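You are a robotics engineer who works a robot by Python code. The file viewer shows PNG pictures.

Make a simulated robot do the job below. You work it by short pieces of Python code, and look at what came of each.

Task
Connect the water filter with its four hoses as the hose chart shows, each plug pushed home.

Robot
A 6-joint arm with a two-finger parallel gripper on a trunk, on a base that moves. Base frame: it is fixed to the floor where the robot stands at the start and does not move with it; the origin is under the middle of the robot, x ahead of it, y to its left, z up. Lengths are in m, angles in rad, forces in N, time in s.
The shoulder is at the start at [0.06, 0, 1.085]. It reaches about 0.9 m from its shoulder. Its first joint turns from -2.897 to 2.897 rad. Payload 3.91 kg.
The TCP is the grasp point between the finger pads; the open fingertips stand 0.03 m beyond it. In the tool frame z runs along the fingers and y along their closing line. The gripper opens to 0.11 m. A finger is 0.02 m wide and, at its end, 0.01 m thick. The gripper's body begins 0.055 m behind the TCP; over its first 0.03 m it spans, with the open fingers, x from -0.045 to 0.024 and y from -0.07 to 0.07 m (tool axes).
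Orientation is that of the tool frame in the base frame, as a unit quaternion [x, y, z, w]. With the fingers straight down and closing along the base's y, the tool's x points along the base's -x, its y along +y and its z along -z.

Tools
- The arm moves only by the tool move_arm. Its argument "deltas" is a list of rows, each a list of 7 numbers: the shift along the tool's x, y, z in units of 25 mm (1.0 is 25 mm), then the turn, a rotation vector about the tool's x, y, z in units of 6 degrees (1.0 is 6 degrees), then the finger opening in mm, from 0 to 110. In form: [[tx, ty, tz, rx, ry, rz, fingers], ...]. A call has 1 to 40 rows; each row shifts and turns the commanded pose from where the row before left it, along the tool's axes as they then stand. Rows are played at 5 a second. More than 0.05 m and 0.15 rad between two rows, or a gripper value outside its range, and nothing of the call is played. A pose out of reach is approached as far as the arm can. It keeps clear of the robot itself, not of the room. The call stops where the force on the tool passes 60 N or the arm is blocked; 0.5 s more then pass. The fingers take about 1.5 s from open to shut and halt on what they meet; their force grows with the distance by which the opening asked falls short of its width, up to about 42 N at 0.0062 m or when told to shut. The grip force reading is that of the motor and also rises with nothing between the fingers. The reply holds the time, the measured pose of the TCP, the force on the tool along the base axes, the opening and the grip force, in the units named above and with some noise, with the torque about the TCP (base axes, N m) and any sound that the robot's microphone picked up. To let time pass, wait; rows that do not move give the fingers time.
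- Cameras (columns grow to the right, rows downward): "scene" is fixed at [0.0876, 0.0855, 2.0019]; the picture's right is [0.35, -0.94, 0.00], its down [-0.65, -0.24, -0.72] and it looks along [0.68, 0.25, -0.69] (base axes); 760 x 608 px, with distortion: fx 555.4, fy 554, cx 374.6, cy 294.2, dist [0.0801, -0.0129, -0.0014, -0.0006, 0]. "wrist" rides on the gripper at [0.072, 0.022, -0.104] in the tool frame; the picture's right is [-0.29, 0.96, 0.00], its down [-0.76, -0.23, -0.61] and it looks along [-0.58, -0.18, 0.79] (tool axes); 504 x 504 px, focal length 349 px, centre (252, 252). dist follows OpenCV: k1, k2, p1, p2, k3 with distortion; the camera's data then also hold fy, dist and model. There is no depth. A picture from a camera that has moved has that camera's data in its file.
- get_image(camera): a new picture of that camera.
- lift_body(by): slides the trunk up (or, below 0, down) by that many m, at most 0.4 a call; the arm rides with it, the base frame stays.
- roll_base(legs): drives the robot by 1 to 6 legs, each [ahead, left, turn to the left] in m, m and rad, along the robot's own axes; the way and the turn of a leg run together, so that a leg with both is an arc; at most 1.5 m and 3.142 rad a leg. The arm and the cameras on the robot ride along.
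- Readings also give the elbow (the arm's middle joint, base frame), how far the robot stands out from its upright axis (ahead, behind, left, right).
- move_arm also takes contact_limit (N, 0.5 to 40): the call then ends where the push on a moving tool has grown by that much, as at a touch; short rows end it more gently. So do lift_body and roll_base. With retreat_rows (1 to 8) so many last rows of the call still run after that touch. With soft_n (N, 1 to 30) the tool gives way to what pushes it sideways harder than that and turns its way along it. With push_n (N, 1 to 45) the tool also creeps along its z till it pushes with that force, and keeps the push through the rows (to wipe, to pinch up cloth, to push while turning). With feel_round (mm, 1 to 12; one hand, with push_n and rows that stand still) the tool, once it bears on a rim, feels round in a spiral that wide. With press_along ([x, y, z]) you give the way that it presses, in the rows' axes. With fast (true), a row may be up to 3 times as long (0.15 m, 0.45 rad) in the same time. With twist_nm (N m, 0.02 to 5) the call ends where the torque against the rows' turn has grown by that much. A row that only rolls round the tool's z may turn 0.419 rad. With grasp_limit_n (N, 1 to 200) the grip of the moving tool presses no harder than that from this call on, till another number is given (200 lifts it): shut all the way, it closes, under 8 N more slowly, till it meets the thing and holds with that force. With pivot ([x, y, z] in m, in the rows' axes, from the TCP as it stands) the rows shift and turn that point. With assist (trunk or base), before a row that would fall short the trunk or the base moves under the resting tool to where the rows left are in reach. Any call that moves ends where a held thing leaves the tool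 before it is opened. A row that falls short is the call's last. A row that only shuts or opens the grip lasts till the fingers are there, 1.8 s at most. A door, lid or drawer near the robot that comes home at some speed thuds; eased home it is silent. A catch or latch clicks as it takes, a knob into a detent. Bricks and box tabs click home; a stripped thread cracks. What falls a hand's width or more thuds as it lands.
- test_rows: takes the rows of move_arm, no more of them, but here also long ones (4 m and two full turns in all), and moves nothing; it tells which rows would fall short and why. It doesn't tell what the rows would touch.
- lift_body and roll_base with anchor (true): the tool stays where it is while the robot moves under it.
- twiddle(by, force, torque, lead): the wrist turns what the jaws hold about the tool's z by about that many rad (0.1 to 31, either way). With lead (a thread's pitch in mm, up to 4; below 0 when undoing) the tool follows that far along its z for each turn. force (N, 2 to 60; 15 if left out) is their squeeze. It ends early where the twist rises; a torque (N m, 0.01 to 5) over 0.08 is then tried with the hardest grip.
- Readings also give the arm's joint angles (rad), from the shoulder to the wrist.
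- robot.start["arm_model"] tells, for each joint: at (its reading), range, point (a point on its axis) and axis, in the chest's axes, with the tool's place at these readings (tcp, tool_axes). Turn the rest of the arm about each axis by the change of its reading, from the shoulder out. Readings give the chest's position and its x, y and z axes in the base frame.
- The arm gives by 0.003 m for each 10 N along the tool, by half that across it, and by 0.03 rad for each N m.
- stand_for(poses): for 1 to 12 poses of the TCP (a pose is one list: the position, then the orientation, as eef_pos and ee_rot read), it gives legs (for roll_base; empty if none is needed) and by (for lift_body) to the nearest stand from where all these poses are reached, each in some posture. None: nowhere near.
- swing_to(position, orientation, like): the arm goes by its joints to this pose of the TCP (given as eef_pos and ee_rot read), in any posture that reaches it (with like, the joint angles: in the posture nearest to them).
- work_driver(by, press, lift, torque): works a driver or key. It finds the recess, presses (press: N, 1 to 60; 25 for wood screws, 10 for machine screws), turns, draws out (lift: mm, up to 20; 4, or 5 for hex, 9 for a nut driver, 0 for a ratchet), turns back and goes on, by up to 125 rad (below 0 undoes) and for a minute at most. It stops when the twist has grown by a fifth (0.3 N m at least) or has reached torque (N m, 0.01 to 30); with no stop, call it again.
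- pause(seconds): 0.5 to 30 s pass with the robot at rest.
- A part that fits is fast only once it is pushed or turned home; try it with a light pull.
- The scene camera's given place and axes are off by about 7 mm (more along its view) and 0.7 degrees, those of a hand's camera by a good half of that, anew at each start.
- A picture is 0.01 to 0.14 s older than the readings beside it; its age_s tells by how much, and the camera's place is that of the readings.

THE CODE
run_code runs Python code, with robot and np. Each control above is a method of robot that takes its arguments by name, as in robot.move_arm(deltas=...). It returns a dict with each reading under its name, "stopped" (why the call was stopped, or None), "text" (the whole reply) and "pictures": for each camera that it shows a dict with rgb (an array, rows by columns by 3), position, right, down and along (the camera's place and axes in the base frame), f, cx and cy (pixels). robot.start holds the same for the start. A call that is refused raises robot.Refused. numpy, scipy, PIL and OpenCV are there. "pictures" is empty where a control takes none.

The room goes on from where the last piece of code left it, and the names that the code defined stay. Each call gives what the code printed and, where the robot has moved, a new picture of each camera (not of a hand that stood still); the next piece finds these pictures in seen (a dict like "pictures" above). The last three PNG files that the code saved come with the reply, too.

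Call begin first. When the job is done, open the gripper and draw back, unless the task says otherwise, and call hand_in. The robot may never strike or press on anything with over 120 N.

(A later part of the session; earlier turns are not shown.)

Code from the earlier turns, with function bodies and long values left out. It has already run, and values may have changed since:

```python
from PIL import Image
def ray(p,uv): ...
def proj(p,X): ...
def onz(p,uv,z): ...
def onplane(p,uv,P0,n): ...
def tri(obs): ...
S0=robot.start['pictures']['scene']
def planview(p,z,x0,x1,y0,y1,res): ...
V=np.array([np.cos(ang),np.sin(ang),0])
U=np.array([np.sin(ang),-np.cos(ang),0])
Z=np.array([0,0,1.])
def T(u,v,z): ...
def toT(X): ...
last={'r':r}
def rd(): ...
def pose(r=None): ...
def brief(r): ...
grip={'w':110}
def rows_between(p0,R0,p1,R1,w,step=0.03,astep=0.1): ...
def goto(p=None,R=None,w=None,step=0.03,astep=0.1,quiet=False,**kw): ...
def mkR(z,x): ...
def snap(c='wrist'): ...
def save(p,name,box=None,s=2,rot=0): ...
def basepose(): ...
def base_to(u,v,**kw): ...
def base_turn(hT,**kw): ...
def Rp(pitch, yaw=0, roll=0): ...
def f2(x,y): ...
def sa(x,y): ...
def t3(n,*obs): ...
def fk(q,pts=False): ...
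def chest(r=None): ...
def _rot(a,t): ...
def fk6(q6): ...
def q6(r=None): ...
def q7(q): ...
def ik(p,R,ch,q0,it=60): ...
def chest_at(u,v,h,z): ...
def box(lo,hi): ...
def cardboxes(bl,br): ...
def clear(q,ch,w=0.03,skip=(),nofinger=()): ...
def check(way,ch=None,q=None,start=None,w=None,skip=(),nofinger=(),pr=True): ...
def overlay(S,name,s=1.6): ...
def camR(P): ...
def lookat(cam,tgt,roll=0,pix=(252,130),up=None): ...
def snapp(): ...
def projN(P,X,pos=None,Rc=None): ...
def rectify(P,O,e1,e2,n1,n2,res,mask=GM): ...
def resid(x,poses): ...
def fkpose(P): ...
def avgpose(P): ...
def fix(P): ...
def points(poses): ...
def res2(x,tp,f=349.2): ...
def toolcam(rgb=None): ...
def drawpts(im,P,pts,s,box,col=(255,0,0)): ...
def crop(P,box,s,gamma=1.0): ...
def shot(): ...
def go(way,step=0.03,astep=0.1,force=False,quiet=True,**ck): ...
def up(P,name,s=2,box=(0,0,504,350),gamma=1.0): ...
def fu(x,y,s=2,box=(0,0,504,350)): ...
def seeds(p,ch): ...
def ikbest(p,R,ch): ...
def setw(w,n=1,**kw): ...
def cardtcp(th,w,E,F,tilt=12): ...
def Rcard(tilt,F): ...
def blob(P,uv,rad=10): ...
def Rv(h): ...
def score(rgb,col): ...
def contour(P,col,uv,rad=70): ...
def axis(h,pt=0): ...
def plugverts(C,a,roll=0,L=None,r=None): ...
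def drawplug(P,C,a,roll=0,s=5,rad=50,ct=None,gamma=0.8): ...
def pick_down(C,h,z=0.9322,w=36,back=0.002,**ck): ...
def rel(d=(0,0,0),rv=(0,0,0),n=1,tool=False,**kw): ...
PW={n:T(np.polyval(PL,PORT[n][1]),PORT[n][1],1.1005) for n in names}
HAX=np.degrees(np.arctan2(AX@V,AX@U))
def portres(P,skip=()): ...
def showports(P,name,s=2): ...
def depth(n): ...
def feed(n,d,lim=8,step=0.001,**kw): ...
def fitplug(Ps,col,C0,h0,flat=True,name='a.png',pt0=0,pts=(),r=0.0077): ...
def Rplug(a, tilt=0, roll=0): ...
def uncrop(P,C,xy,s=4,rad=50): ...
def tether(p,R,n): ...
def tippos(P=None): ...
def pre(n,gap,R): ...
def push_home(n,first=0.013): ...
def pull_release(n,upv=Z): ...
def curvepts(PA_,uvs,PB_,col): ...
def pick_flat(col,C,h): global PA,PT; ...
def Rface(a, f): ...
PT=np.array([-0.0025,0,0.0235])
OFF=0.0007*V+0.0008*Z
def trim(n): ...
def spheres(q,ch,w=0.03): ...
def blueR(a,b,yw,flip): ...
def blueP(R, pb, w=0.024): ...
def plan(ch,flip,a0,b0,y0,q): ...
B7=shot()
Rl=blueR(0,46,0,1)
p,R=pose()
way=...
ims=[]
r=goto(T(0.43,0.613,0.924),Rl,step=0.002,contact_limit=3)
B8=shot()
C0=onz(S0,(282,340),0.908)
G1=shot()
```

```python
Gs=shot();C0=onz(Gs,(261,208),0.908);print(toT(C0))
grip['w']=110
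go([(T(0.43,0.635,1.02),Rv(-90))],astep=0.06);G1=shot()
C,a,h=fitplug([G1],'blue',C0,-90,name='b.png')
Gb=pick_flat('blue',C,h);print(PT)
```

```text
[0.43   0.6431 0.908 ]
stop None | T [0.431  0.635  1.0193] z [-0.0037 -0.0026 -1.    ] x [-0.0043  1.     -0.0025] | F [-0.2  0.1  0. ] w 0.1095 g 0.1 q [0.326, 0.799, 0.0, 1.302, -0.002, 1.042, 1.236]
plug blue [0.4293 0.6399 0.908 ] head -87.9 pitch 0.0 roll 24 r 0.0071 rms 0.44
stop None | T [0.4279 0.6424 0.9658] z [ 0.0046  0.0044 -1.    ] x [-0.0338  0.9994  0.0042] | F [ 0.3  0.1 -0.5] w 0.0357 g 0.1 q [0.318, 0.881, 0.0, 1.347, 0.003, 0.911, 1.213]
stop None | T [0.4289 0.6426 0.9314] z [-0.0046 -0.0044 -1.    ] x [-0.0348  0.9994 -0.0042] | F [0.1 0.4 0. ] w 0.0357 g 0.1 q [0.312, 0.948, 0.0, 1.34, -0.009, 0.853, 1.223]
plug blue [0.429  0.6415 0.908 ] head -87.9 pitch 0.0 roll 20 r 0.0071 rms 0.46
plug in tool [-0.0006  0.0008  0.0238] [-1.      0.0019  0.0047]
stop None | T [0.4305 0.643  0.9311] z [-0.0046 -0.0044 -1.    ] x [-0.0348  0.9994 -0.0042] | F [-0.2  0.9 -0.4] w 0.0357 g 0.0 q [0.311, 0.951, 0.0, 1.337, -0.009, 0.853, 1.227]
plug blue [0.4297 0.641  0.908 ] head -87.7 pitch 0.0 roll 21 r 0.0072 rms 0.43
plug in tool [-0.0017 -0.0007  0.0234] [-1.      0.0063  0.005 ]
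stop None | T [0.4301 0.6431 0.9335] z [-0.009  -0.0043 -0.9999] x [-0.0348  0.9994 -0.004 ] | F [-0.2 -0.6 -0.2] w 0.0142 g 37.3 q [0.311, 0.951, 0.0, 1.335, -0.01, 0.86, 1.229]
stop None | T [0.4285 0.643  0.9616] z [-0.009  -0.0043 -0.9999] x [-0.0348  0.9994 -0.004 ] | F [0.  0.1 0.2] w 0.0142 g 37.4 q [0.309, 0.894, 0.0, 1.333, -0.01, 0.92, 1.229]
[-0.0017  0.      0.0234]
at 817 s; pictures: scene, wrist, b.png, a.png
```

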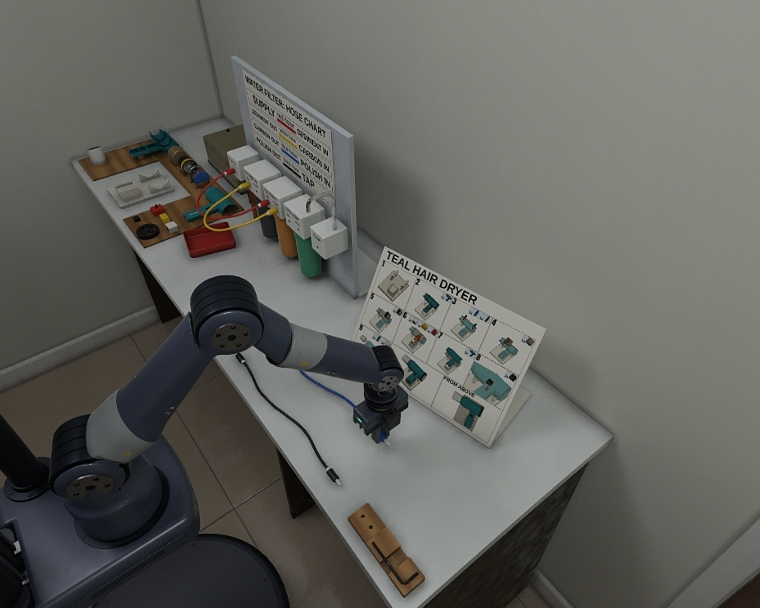

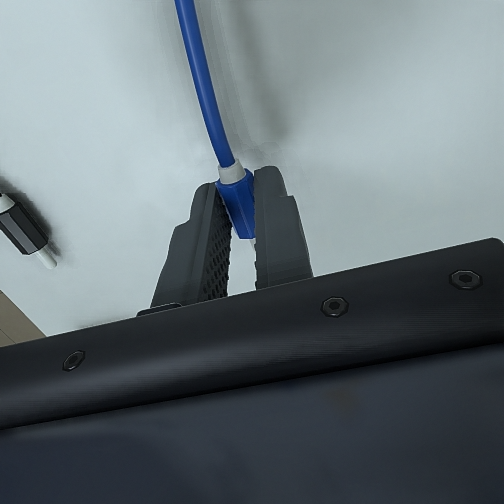

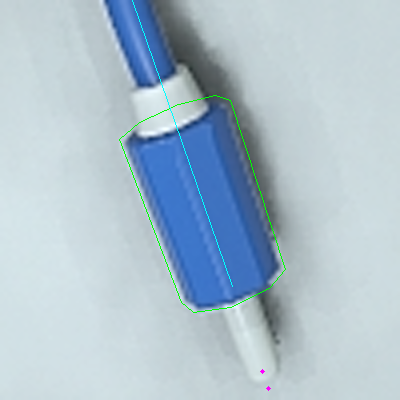

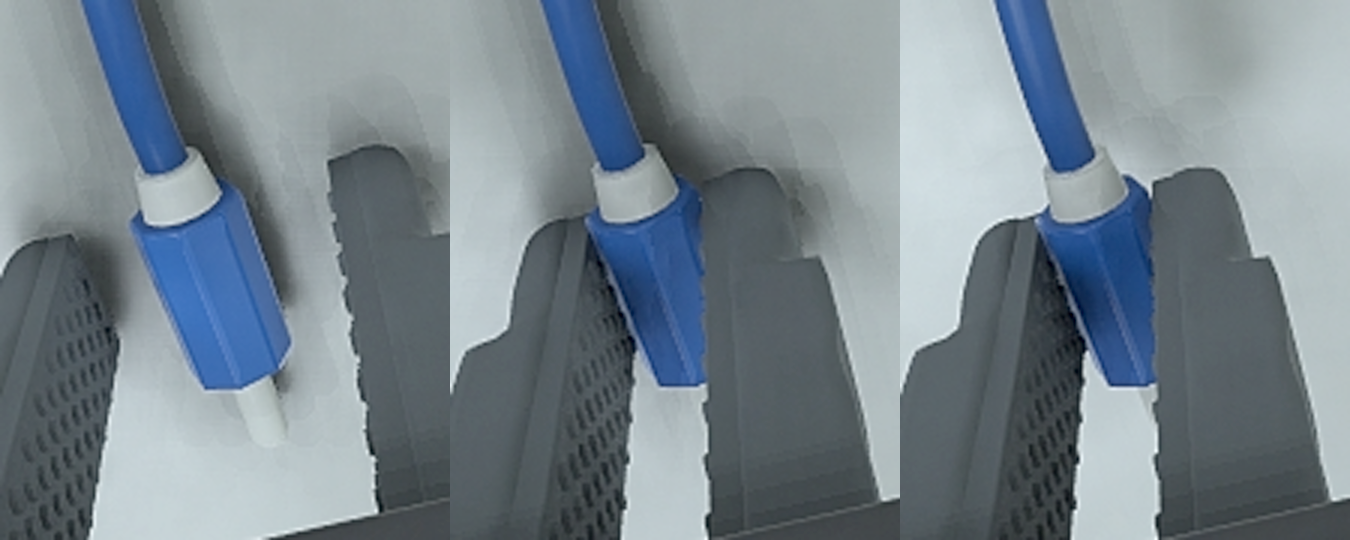

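```python
PT=np.array([-0.002,0,0.0236])
go([(T(0.425,0.67,1.12),Rv(-88)),(T(0.41,0.73,1.34),Rv(-85)),(T(0.38,0.82,1.34),Rv(-40))],step=0.015,astep=0.06)
base_to(-0.11,1.12)
go([(T(0.33,1.225,1.33),Rv(0))],step=0.012,astep=0.06)
r=robot.pause(seconds=1.5);last['r']=r
bx=(130,160,330,380);ims=[crop(snap('scene'),bx,3)]
R=Rv(HAX)
for p in [T(0.325,1.225,1.20),T(0.40,1.23,1.13),pre('PIN',0.025,R)+OFF]:
    go([(p,R)],step=0.008);ims.append(crop(snap('scene'),bx,3))
Image.fromarray(np.vstack([np.hstack(ims[:2]),np.hstack(ims[2:])])).save('a.png')
go([(pre('PIN',0.008,R)+OFF,R)],step=0.01)
I3=shot();print(portres(I3));showports(I3,'b.png');print('tip-port',toT(tippos(I3)-PW['PIN']))
```

```text
stop None | T [0.3813 0.8222 1.3374] z [-0.0005 -0.008  -1.    ] x [-0.7679  0.6406 -0.0047] | F [ 0.  -0.2  0.3] w 0.0142 g 37.6 q [-0.051, 0.368, 0.0, 0.972, -0.009, 1.801, 0.738]
base [-0.111  1.121 -0.003] None
stop None | T [0.33   1.227  1.3303] z [-0.0025  0.0014 -1.    ] x [-1.      0.0021  0.0025] | F [0.1 0.3 0.1] w 0.0142 g 38.2 q [-0.271, 0.246, 0.0, 1.143, 0.003, 1.752, 0.274]
stop None | T [0.3258 1.2246 1.198 ] z [-0.0019 -0.0006 -1.    ] x [-1.     -0.0042  0.0019] | F [-0.6 -0.4 -0.9] w 0.0142 g 37.6 q [-0.272, 0.271, 0.0, 1.508, 0.002, 1.365, 0.265]
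stop None | T [0.3988 1.2317 1.1326] z [ 0.0058  0.0017 -1.    ] x [-1.     -0.0061 -0.0058] | F [-0.8 -0.5 -0.9] w 0.0142 g 37.5 q [-0.241, 0.518, 0.0, 1.384, 0.0, 1.232, 0.234]
stop None | T [0.5148 1.2365 1.1232] z [ 0.0058  0.0017 -1.    ] x [-1.     -0.0061 -0.0058] | F [ 0.2  0.4 -1. ] w 0.0142 g 37.1 q [-0.204, 0.829, 0.0, 0.901, 0.0, 1.407, 0.197]
stop None | T [0.5295 1.2369 1.1256] z [-0.0021 -0.0069 -1.    ] x [-1.     -0.008   0.0022] | F [ 0.2 -0.2 -0.8] w 0.0142 g 37.3 q [-0.201, 0.88, 0.0, 0.808, -0.007, 1.456, 0.194]
{'TAP': array([-0.    ,  0.0011,  0.0005])}
tip-port [-0.0092 -0.      0.002 ]
at 849 s; pictures: scene, wrist, a.png, b.png
```

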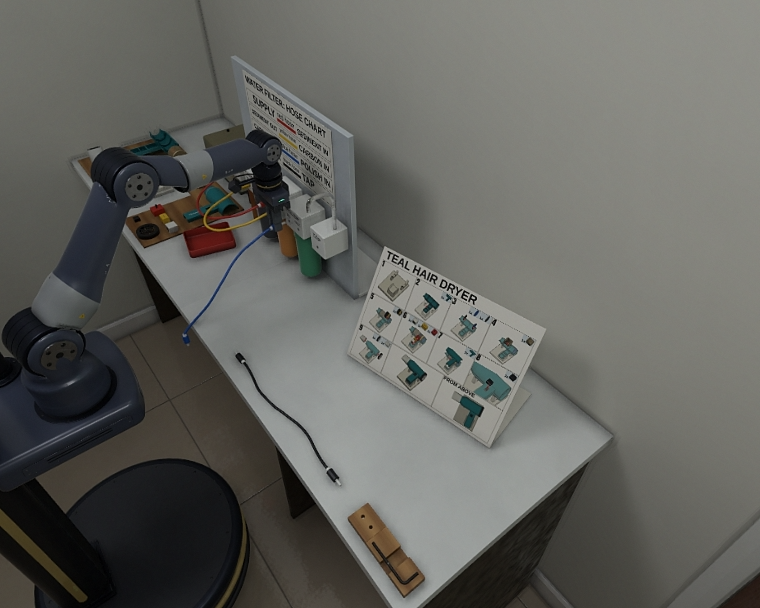

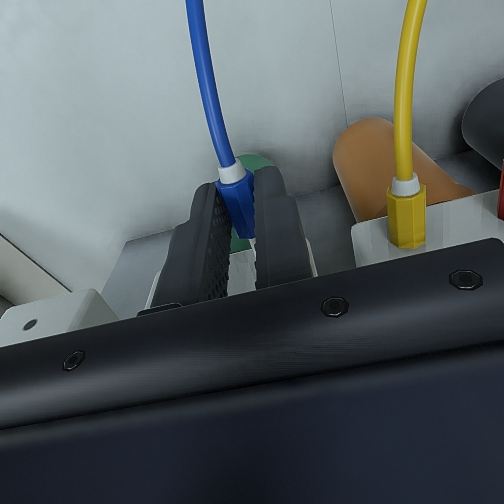

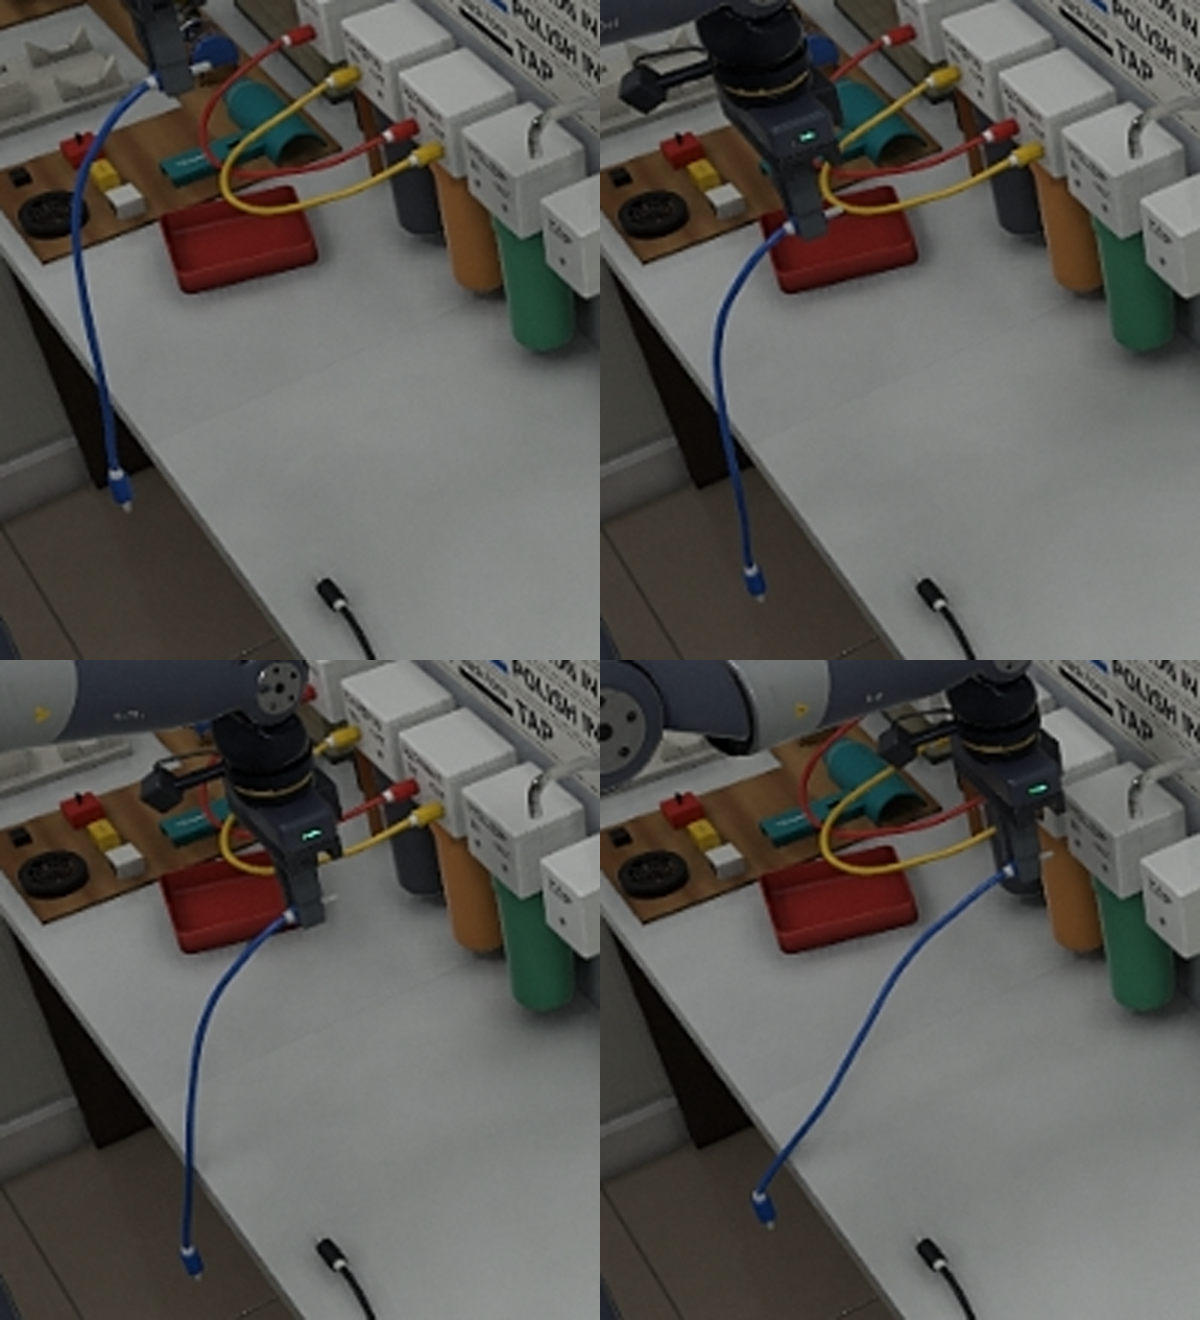

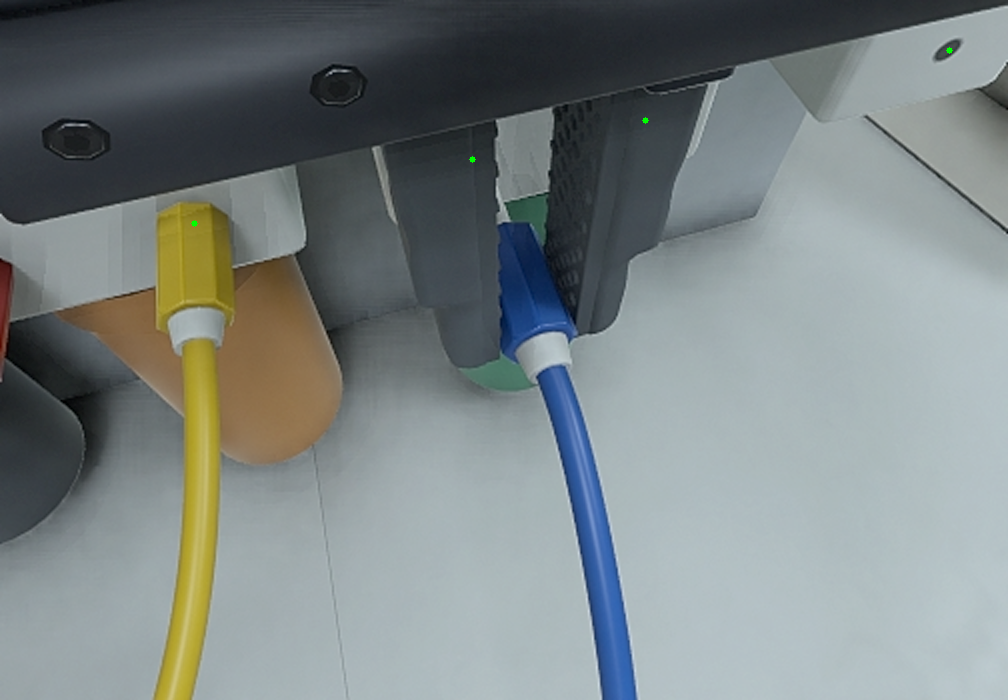

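```python
rel(0.0008*V-0.001*Z)
push_home('PIN')
I4=shot();save(I4,'a.png',box=(170,130,420,300),s=4,rot=180)
```

```text
stop None | T [0.5292 1.2365 1.124 ] z [-0.0021 -0.0069 -1.    ] x [-1.     -0.008   0.0022] | F [-0.4  0.4  0.3] w 0.0142 g 37.3 q [-0.201, 0.88, 0.0, 0.812, -0.007, 1.452, 0.195]
depth mm [ 4.1  0.7 -0.5] F [-1.  -0.5  0.9] tq [-0.03 -0.01 -0.03] w 0.0142 | None [] []
depth mm [5.5 0.7 0.8] F [-2.1 -0.5  0.2] tq [-0.01  0.    0.  ] w 0.0142 | None [] []
depth mm [9.6 0.8 0.2] F [-3.6 -1.1  0.2] tq [-0.02  0.07 -0.02] w 0.0142 | None [] []
depth mm [12.4  0.4 -0. ] F [-4.7 -2.2 -0.1] tq [-0.03  0.11 -0.04] w 0.0142 | None [] []
depth mm [13.4  0.   0.2] F [-6.9 -2.3 -0.3] tq [-0.08  0.13 -0.05] w 0.0142 | None [] []
depth mm [12.9  1.   0.9] F [-10.7  -2.4   2.1] tq [-0.06  0.14 -0.07] w 0.0142 | None [] []
depth mm [13.2 -0.2  0.7] F [-12.5  -1.7   2.2] tq [-0.02  0.25 -0.06] w 0.0142 | None [] []
depth mm [17.9  0.4  0.6] F [-10.3  -1.4   1.7] tq [-0.07  0.15 -0.08] w 0.0142 | None ['heard: snap'] []
depth mm [17.8  1.2  1. ] F [-12.3  -1.3  -0.6] tq [-0.03  0.25 -0.03] w 0.0142 | None [] []
depth mm [18.   1.2  1. ] F [-19.2  -1.6   1.4] tq [-0.04  0.31 -0.04] w 0.0142 | None [] []
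depth mm [17.9  1.2  0.9] F [-23.4  -2.8   0.5] tq [-0.07  0.33 -0.03] w 0.0142 | None [] []
at 866 s; pictures: scene, wrist, a.png
```

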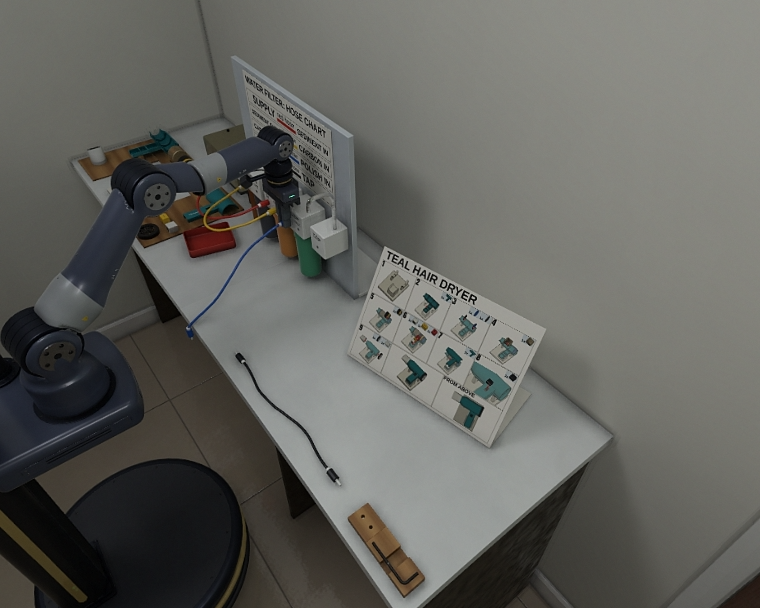

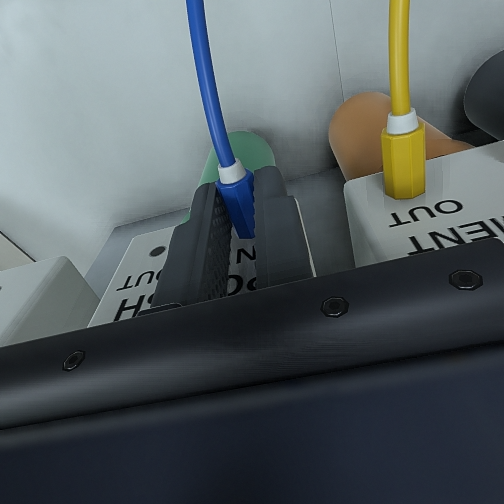

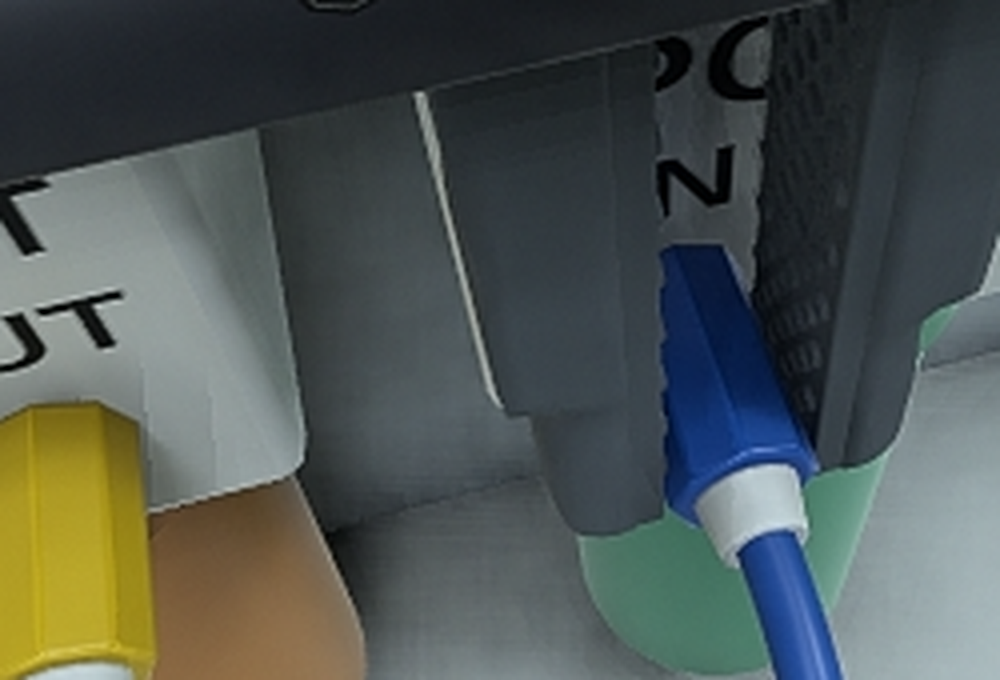

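```python
pull_release('PIN')
go([(T(0.48,1.23,1.22),Rv(0)),(T(0.34,1.17,1.22),Rv(0))]);setw(80)
Sa=snap('scene');C=onplane(Sa,(190,331),T(0.234,0,0),U);print(toT(C))
base_to(-0.32,1.10);base_to(-0.32,0.91)
C=T(0.234,1.235,0.879);a=-Z
Rq=Rface(a,U);Rs=Rface(a,axis(np.radians(-40)))
go([(T(0.18,1.12,1.12),Rv(80)),(T(0.16,1.20,1.02),Rplug(axis(np.radians(175),np.radians(-30)))),(C-Rq[:,2]*0.10,Rq)],astep=0.06,step=0.015);G3=shot()
go([(C-Rs[:,2]*0.105,Rs)],astep=0.05,step=0.015);G4=shot()
save(G3,'b.png',box=(0,0,504,350),s=2)
```

```text
depth mm [18.   1.2  1.1] F [-5.8 -0.7 -0.1] tq [-0.01  0.1  -0.02] w 0.0142 | None [] []
depth mm [18.   1.1  1. ] F [-3.7 -1.3  0.1] tq [-0.01  0.09 -0.03] w 0.0142 | None [] []
depth mm [18.   1.2  1.1] F [-0.4 -1.8  0.3] tq [-0.05  0.   -0.02] w 0.0142 | None [] []
depth mm [18.   1.2  1.1] F [ 3.7 -2.9 -0.8] tq [-0.08 -0.1  -0.08] w 0.0142 | None [] []
depth mm [17.9  1.2  1.1] F [ 1.4 -2.8 -0.5] tq [-0.06 -0.07 -0.09] w 0.0142 | None [] []
stop None | T [0.5572 1.239  1.1234] z [-0.004  -0.0075 -1.    ] x [-1.     -0.0086  0.0041] | F [-0.4 -0.7  0.1] w 0.0324 g 0.1 q [-0.194, 0.976, 0.0, 0.637, -0.007, 1.532, 0.185]
stop None | T [0.5582 1.2372 1.1791] z [-0.004  -0.0075 -1.    ] x [-1.     -0.0086  0.0041] | F [-0.4 -0.4  0.5] w 0.0324 g 0.0 q [-0.192, 0.963, 0.0, 0.496, -0.007, 1.686, 0.182]
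stop None | T [0.3385 1.1688 1.2218] z [-0.0011  0.0038 -1.    ] x [-1.      0.0021  0.0011] | F [1.1 0.5 1.1] w 0.0324 g 0.0 q [-0.124, 0.264, 0.0, 1.454, 0.003, 1.426, 0.124]
stop None | T [0.3381 1.1691 1.222 ] z [ 0.003  -0.0033 -1.    ] x [-1.      0.0021 -0.0031] | F [ 0.7  0.6 -0.9] w 0.0797 g 0.0 q [-0.129, 0.26, 0.0, 1.457, -0.003, 1.421, 0.129]
[0.234  1.1829 0.9356]
base [-0.32   1.1   -0.001] None
base [-0.321  0.906  0.001] None
stop None | T [0.1376 1.2372 0.8786] z [ 1.     -0.0002  0.0037] x [-0.0037 -0.0026  1.    ] | F [-0.3 -0.2 -0.5] w 0.0797 g 0.0 q [-1.042, 1.457, 0.0, 1.534, -2.098, 1.499, -0.126]
stop None | T [0.1521 1.3009 0.8797] z [ 0.7669 -0.6418  0.0011] x [-0.0014  0.0001  1.    ] | F [-0.2  0.2  1.3] w 0.0797 g 0.1 q [-1.119, 1.669, 0.0, 0.686, -1.396, 1.742, -0.77]
at 902 s; pictures: scene, wrist, b.png
```

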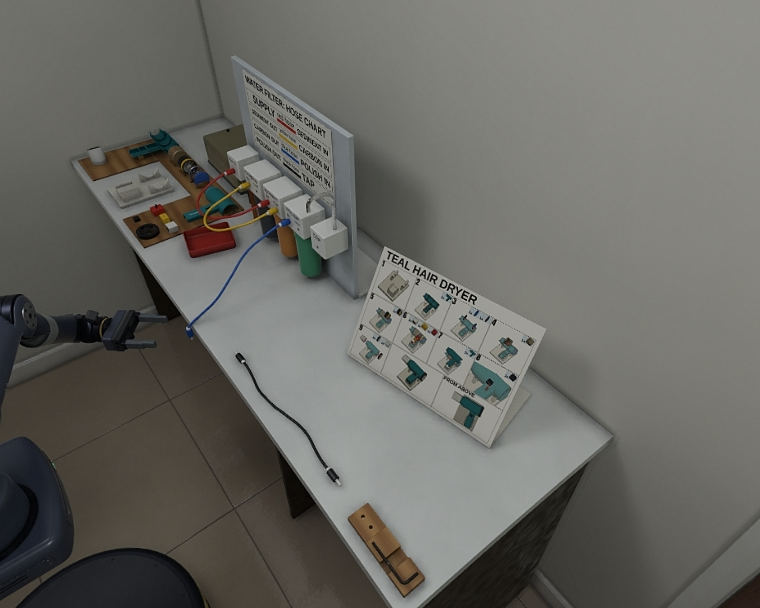

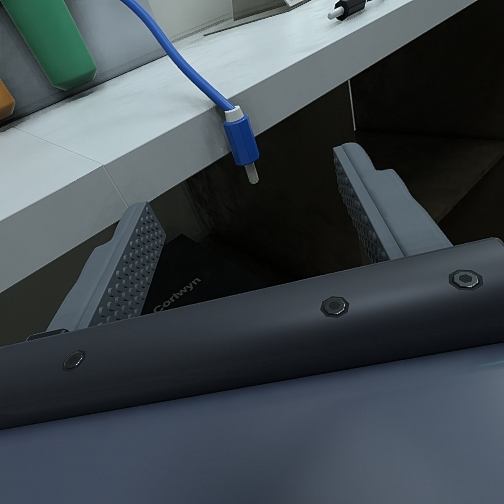

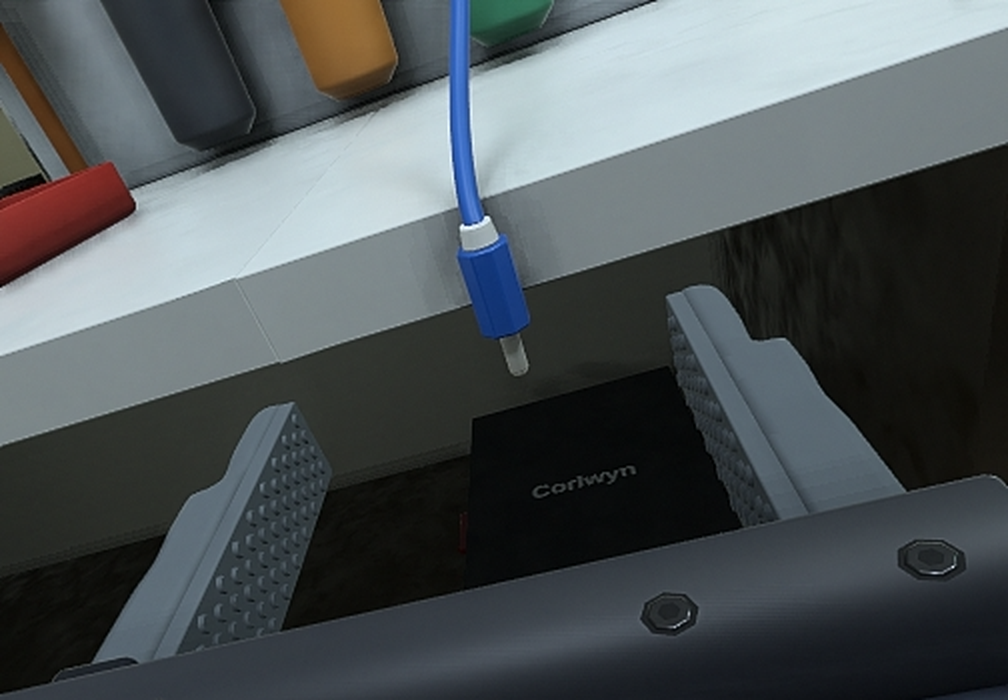

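```python
C0,_=tri([(G3,(247,143)),(G4,(241,141))])
C_,a_,h_=fitplug([G3,G4],'blue',C0,170,flat=False,pt0=-85,name='b.png')
def around(C,a,f=U):
    global PT
    Rq=Rface(a,f);PT=np.array([-0.002,0,0.0225]);pg=C-Rq@PT
    go([(pg-Rq[:,2]*0.08,Rq)],astep=0.05,step=0.015);grip['w']=36
    go([(pg-Rq[:,2]*0.025,Rq)],astep=0.05,step=0.015)
    r=goto(pg,Rq,step=0.003,contact_limit=4)
    G=shot();Image.fromarray(drawplug(G,C,a,s=5,rad=70)).save('a.png')
    p,R=G['tp'];print(R.T@(C-p),R.T@a);return G
a=a_-0.5*Z;a/=np.linalg.norm(a);C=C_
G5=around(C,a)
```

```text
plug blue [0.2332 1.2355 0.8771] head 141.0 pitch -89.0 roll -29 r 0.0074 rms 0.48
stop None | T [0.1312 1.237  0.8781] z [ 1.     -0.0033 -0.0039] x [ 0.0039 -0.0033  1.    ] | F [ 0.3 -0.6 -0.5] w 0.0797 g 0.1 q [-1.054, 1.454, 0.0, 1.545, -2.08, 1.496, -0.12]
stop None | T [0.1865 1.2348 0.8807] z [ 0.9999 -0.0001 -0.0123] x [ 0.0123 -0.0067  0.9999] | F [-0.5  0.4  0.8] w 0.0362 g 0.1 q [-0.935, 1.452, 0.0, 1.459, -2.19, 1.424, -0.178]
stop None | T [0.2096 1.2354 0.8788] z [ 1.     -0.0015 -0.0081] x [ 0.008  -0.0124  0.9999] | F [-0.2  0.1  0. ] w 0.0362 g 0.0 q [-0.89, 1.466, 0.0, 1.405, -2.231, 1.395, -0.201]
[-0.0019 -0.0016  0.0235] [-1.      0.0047 -0.0011]
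at 909 s; pictures: scene, wrist, b.png, a.png
```

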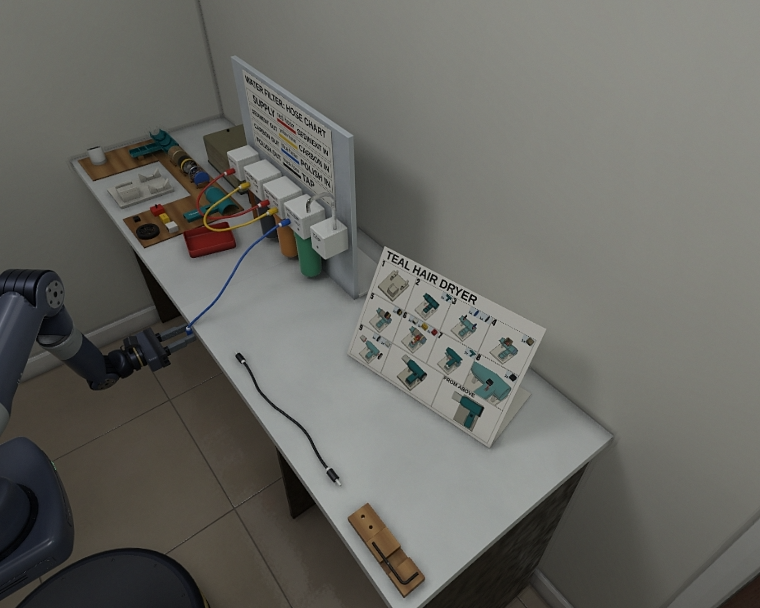

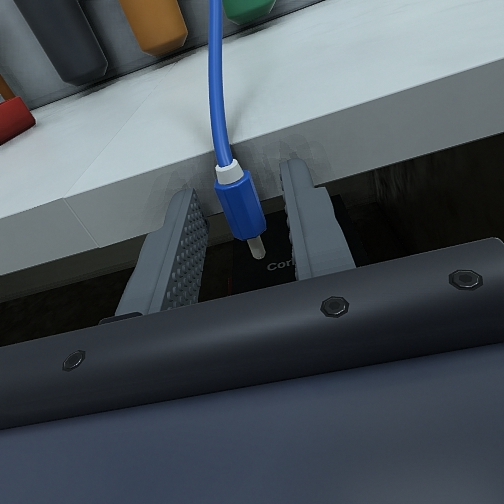

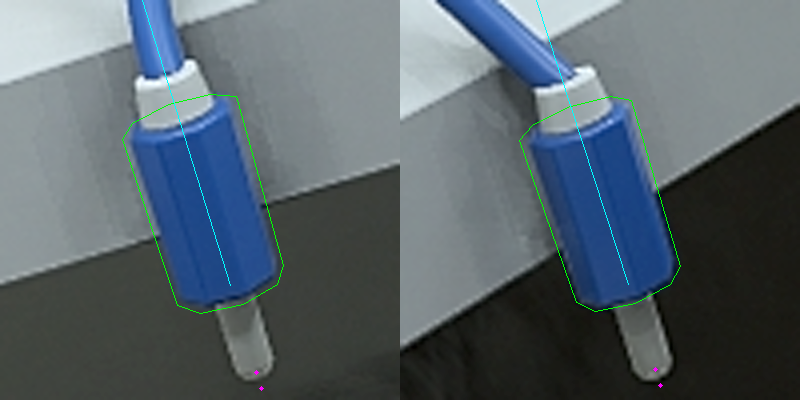

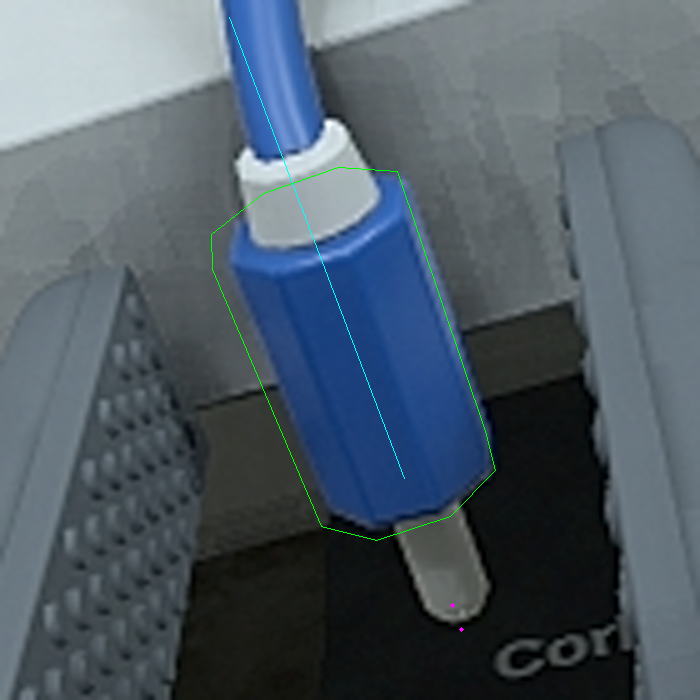

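```python
for w in (26,22,18,14): r=robot.move_arm(deltas=[[0,0,0,0,0,0,w]]*2)
setw(0,3)
G6b=shot()
Image.fromarray(np.hstack([crop(P,(170,110,320,290),3,0.7) for P in (G5,G6b,Gb)])).save('a.png')
assert 0.013<last['r']['gripper_width']<0.016
PT=np.array([-0.0022,0,0.0233])
dv=-0.033
way=[(T(0.20,1.27+dv,0.93),Rface(axis(np.pi,np.radians(-80)),U)),(T(0.22,1.275+dv,1.00),Rplug(axis(np.radians(175),np.radians(-40)))),(T(0.24,1.28+dv,1.07),Rv(165)),(T(0.26,1.29+dv,1.12),Rv(125))]
print(tether(*pose(),'PIN'),[tether(*w,'PIN') for w in way])
go(way,step=0.012,astep=0.05)
r=base_to(-0.08,1.26,anchor=True);brief(r)
```

```text
stop None | T [0.2095 1.236  0.8786] z [ 1.     -0.0002 -0.0049] x [ 0.0049 -0.0118  0.9999] | F [-0.1 -0.4  0.9] w 0.0145 g 41.9 q [-0.892, 1.468, 0.0, 1.401, -2.231, 1.396, -0.199]
0.36700082447375765 [np.float64(0.34919519548132333), np.float64(0.3086303340251035), np.float64(0.2860784585630454), np.float64(0.2680777325518584)]
stop None | T [0.2588 1.2573 1.1191] z [ 0.0067 -0.0074 -1.    ] x [ 0.5809 -0.8139  0.0099] | F [0.2 1.  0.2] w 0.0145 g 42.0 q [-0.593, 0.997, 0.0, 0.613, -0.005, 1.529, -1.597]
base [-0.083  1.258 -0.003] None
stop None | T [0.257  1.2545 1.1203] z [ 0.0032 -0.0047 -1.    ] x [ 0.574  -0.8189  0.0057] | F [ 0.  -0.2  0.7] w 0.0145 g 41.4 q [0.016, 0.065, 0.0, 1.997, -0.003, 1.075, -2.197]
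at 935 s; pictures: scene, wrist, a.png
```

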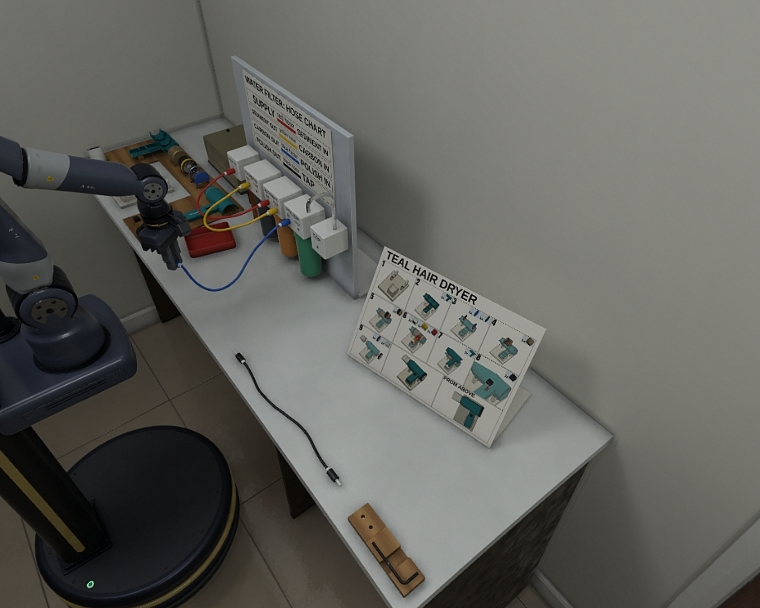

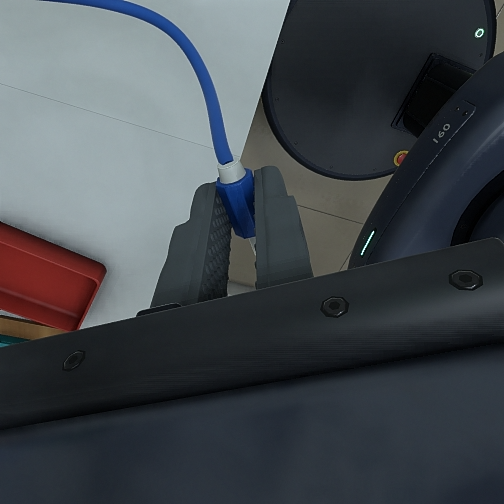

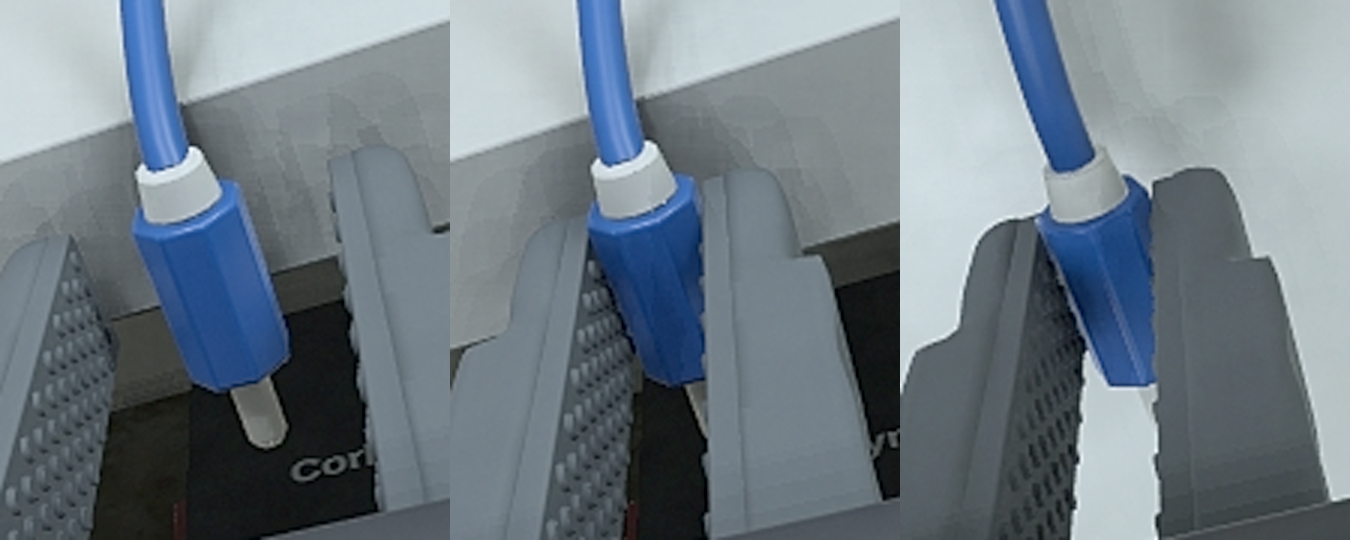

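```python
R=Rv(HAX)
way=[(T(0.35,1.37,1.19),Rv(85)),(T(0.46,1.42,1.19),Rv(30)),(T(0.522,1.414,1.16),R),(pre('COUT',0.008,R)+OFF,R)]
print([tether(*w,'PIN') for w in way])
bx=(150,130,350,330);ims=[]
for w in way:
    go([w],step=0.012,astep=0.05);ims.append(crop(snap('scene'),bx,3))
Image.fromarray(np.vstack([np.hstack(ims[:2]),np.hstack(ims[2:])])).save('a.png')
I3=shot();showports(I3,'b.png');print('tip-port',toT(tippos(I3)-PW['COUT']))
```

```text
[np.float64(0.23234038067277044), np.float64(0.20950218096537035), np.float64(0.18483895879164414), np.float64(0.18013872857626023)]
stop None | T [0.3512 1.368  1.1895] z [ 0.0027  0.0007 -1.    ] x [-0.0904 -0.9959 -0.0009] | F [-0.1 -0.4 -0.6] w 0.0145 g 41.8 q [-0.288, 0.267, 0.0, 1.545, 0.0, 1.328, -1.194]
stop None | T [0.4596 1.4223 1.1894] z [-0.0055  0.0013 -1.    ] x [-0.8629 -0.5053  0.0041] | F [-0.3 -0.6 -0.6] w 0.0145 g 41.6 q [-0.326, 0.588, 0.0, 1.101, 0.003, 1.459, -0.204]
stop None | T [0.5228 1.4144 1.1588] z [-0.0019 -0.0006 -1.    ] x [-1.     -0.0061  0.0019] | F [ 0.   0.5 -0.9] w 0.0145 g 42.0 q [-0.279, 0.768, 0.0, 0.901, 0.0, 1.473, 0.271]
stop None | T [0.5282 1.4129 1.1265] z [-0.0019 -0.0006 -1.    ] x [-1.     -0.008   0.0019] | F [ 0.9 -0.3  0.1] w 0.0145 g 42.1 q [-0.274, 0.808, 0.0, 0.935, 0.0, 1.398, 0.265]
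tip-port [-0.0092 -0.0008  0.0035]
at 949 s; pictures: scene, wrist, a.png, b.png
```

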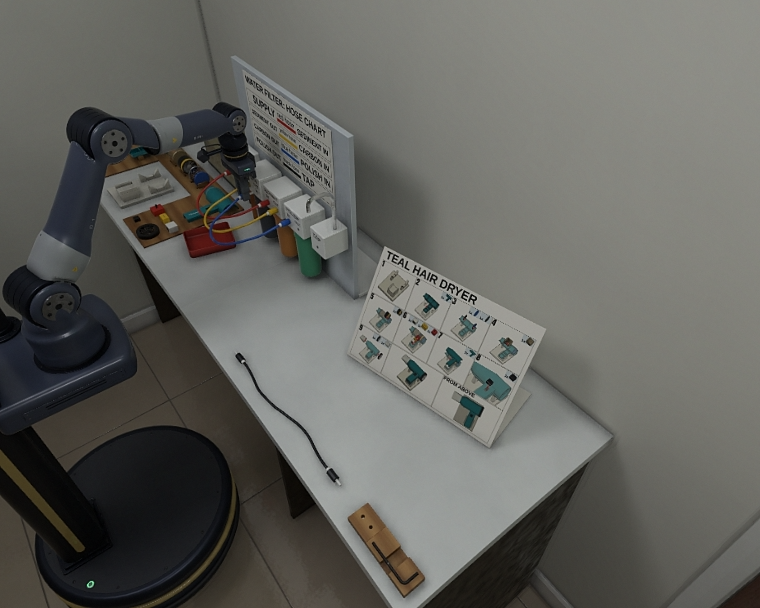

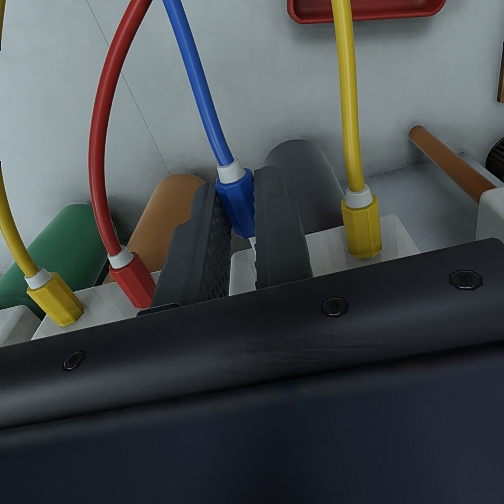

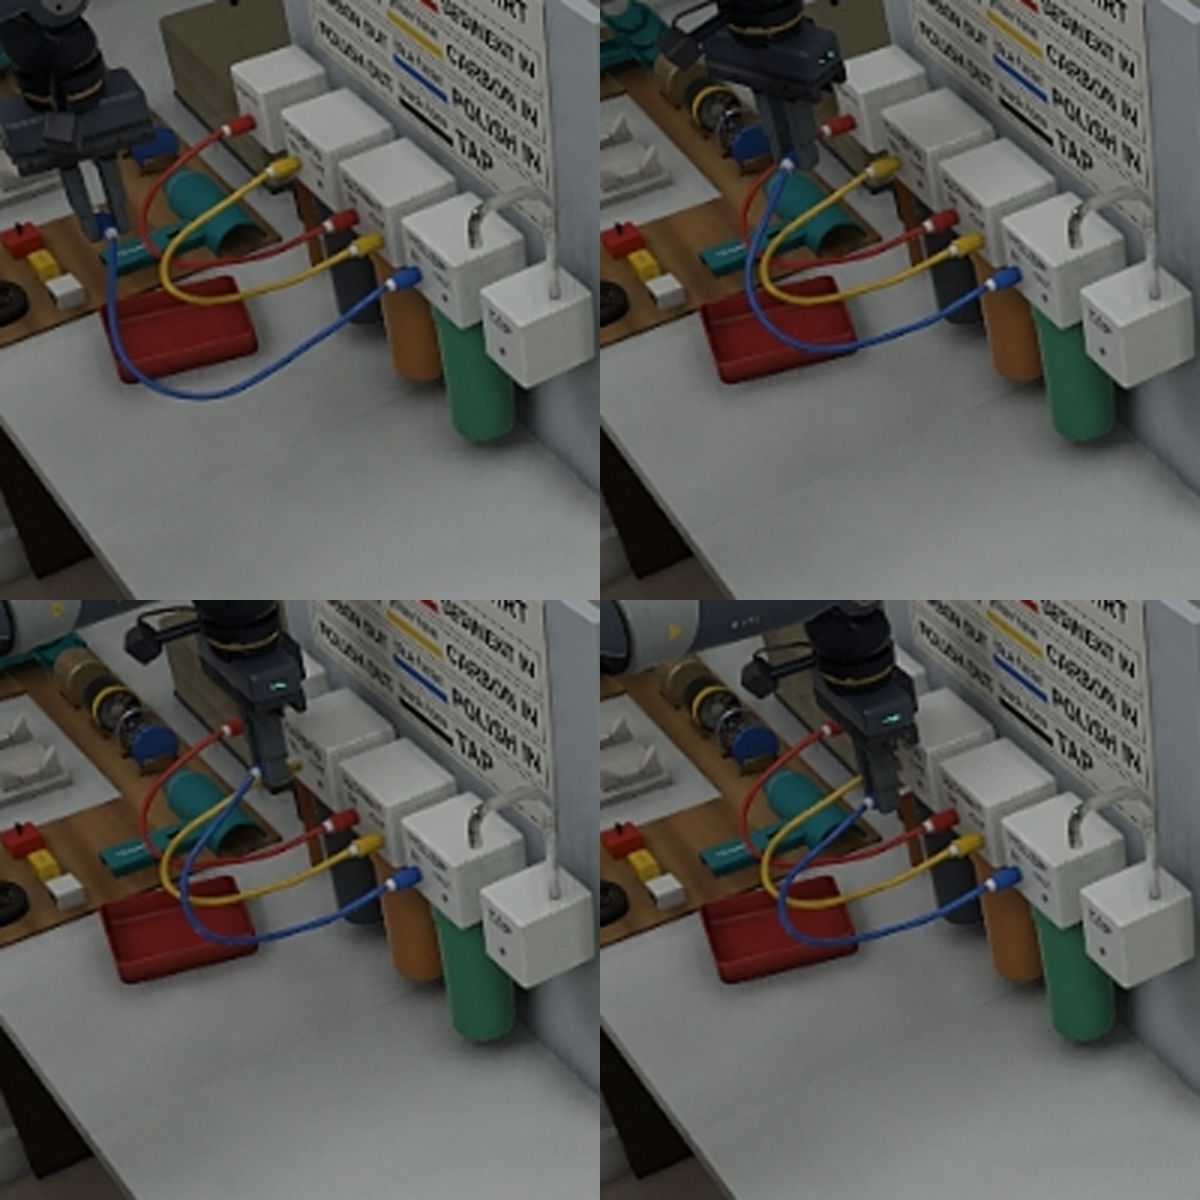

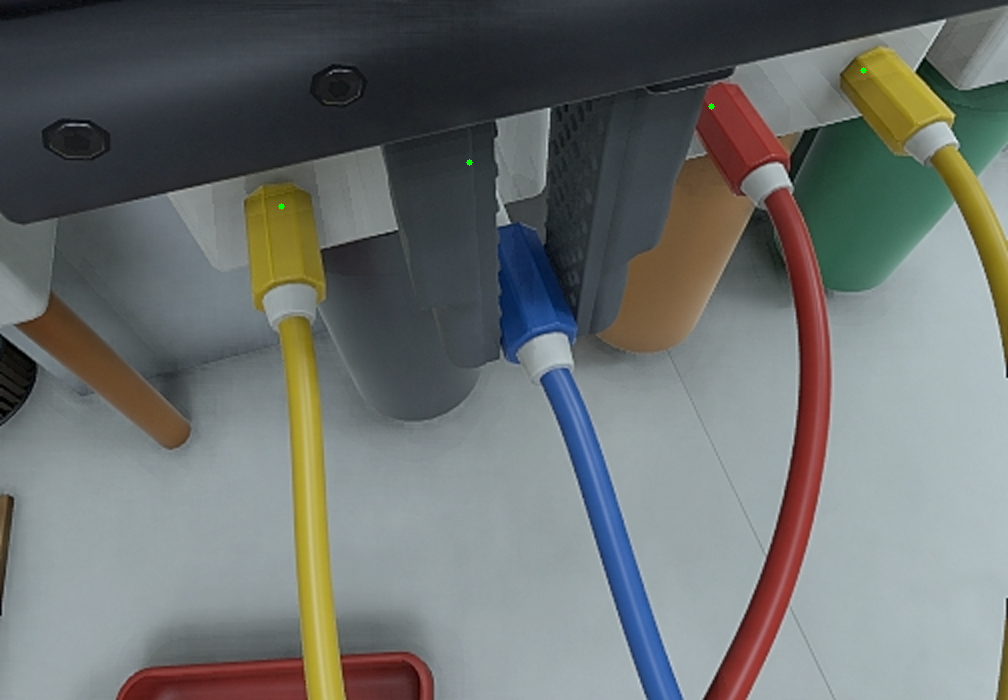

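```python
rel(0.0013*V-0.0023*Z)
trim('COUT')
push_home('COUT')
I4=shot();save(I4,'a.png',box=(120,130,420,300),s=4,rot=180)
```

```text
stop None | T [0.5294 1.4154 1.1227] z [-0.0019 -0.0006 -1.    ] x [-1.     -0.008   0.0019] | F [-0.3  0.1  0.1] w 0.0145 g 41.9 q [-0.276, 0.81, 0.0, 0.939, 0.0, 1.393, 0.269]
tip-aim [-0.0082 -0.     -0.0005]
depth mm [ 3.5  0.5 -0.9] F [-4.6 -0.7  0.1] tq [ 0.01  0.13 -0.04] w 0.0145 | None [] []
depth mm [ 3.7  0.6 -0.8] F [-10.8  -1.7   0.6] tq [-0.04  0.27 -0.07] w 0.0145 | None [] []
depth mm [9.8 1.7 0.4] F [-2.5 -2.1  2.1] tq [-0.1   0.02 -0.06] w 0.0145 | None [] []
depth mm [12.9  1.4  0.9] F [-5.8 -2.4  4.1] tq [-0.05  0.02 -0.05] w 0.0145 | None [] []
depth mm [12.7  1.2  2.7] F [-7.1 -1.7  3.6] tq [-0.07  0.07 -0.04] w 0.0145 | None [] []
depth mm [13.5  1.1  0.4] F [-9.6 -2.1  2.2] tq [-0.06  0.14 -0.06] w 0.0145 | None [] []
depth mm [14.1  0.9  1.1] F [-13.3  -2.2   4. ] tq [-0.08  0.2  -0.07] w 0.0145 | None [] []
depth mm [16.9  0.5  1.4] F [-9.9 -2.7  2.9] tq [-0.07  0.12 -0.05] w 0.0145 | None ['heard: snap'] []
depth mm [17.4  0.6  1.5] F [-12.1  -2.2   3.2] tq [-0.03  0.17 -0.07] w 0.0145 | None [] []
depth mm [17.7  0.1  2.1] F [-17.7  -1.8   4. ] tq [-0.06  0.22 -0.03] w 0.0145 | None [] []
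depth mm [17.7  0.2  2. ] F [-21.5  -2.8   4.4] tq [-0.07  0.29 -0.05] w 0.0145 | None [] []
at 966 s; pictures: scene, wrist, a.png
```

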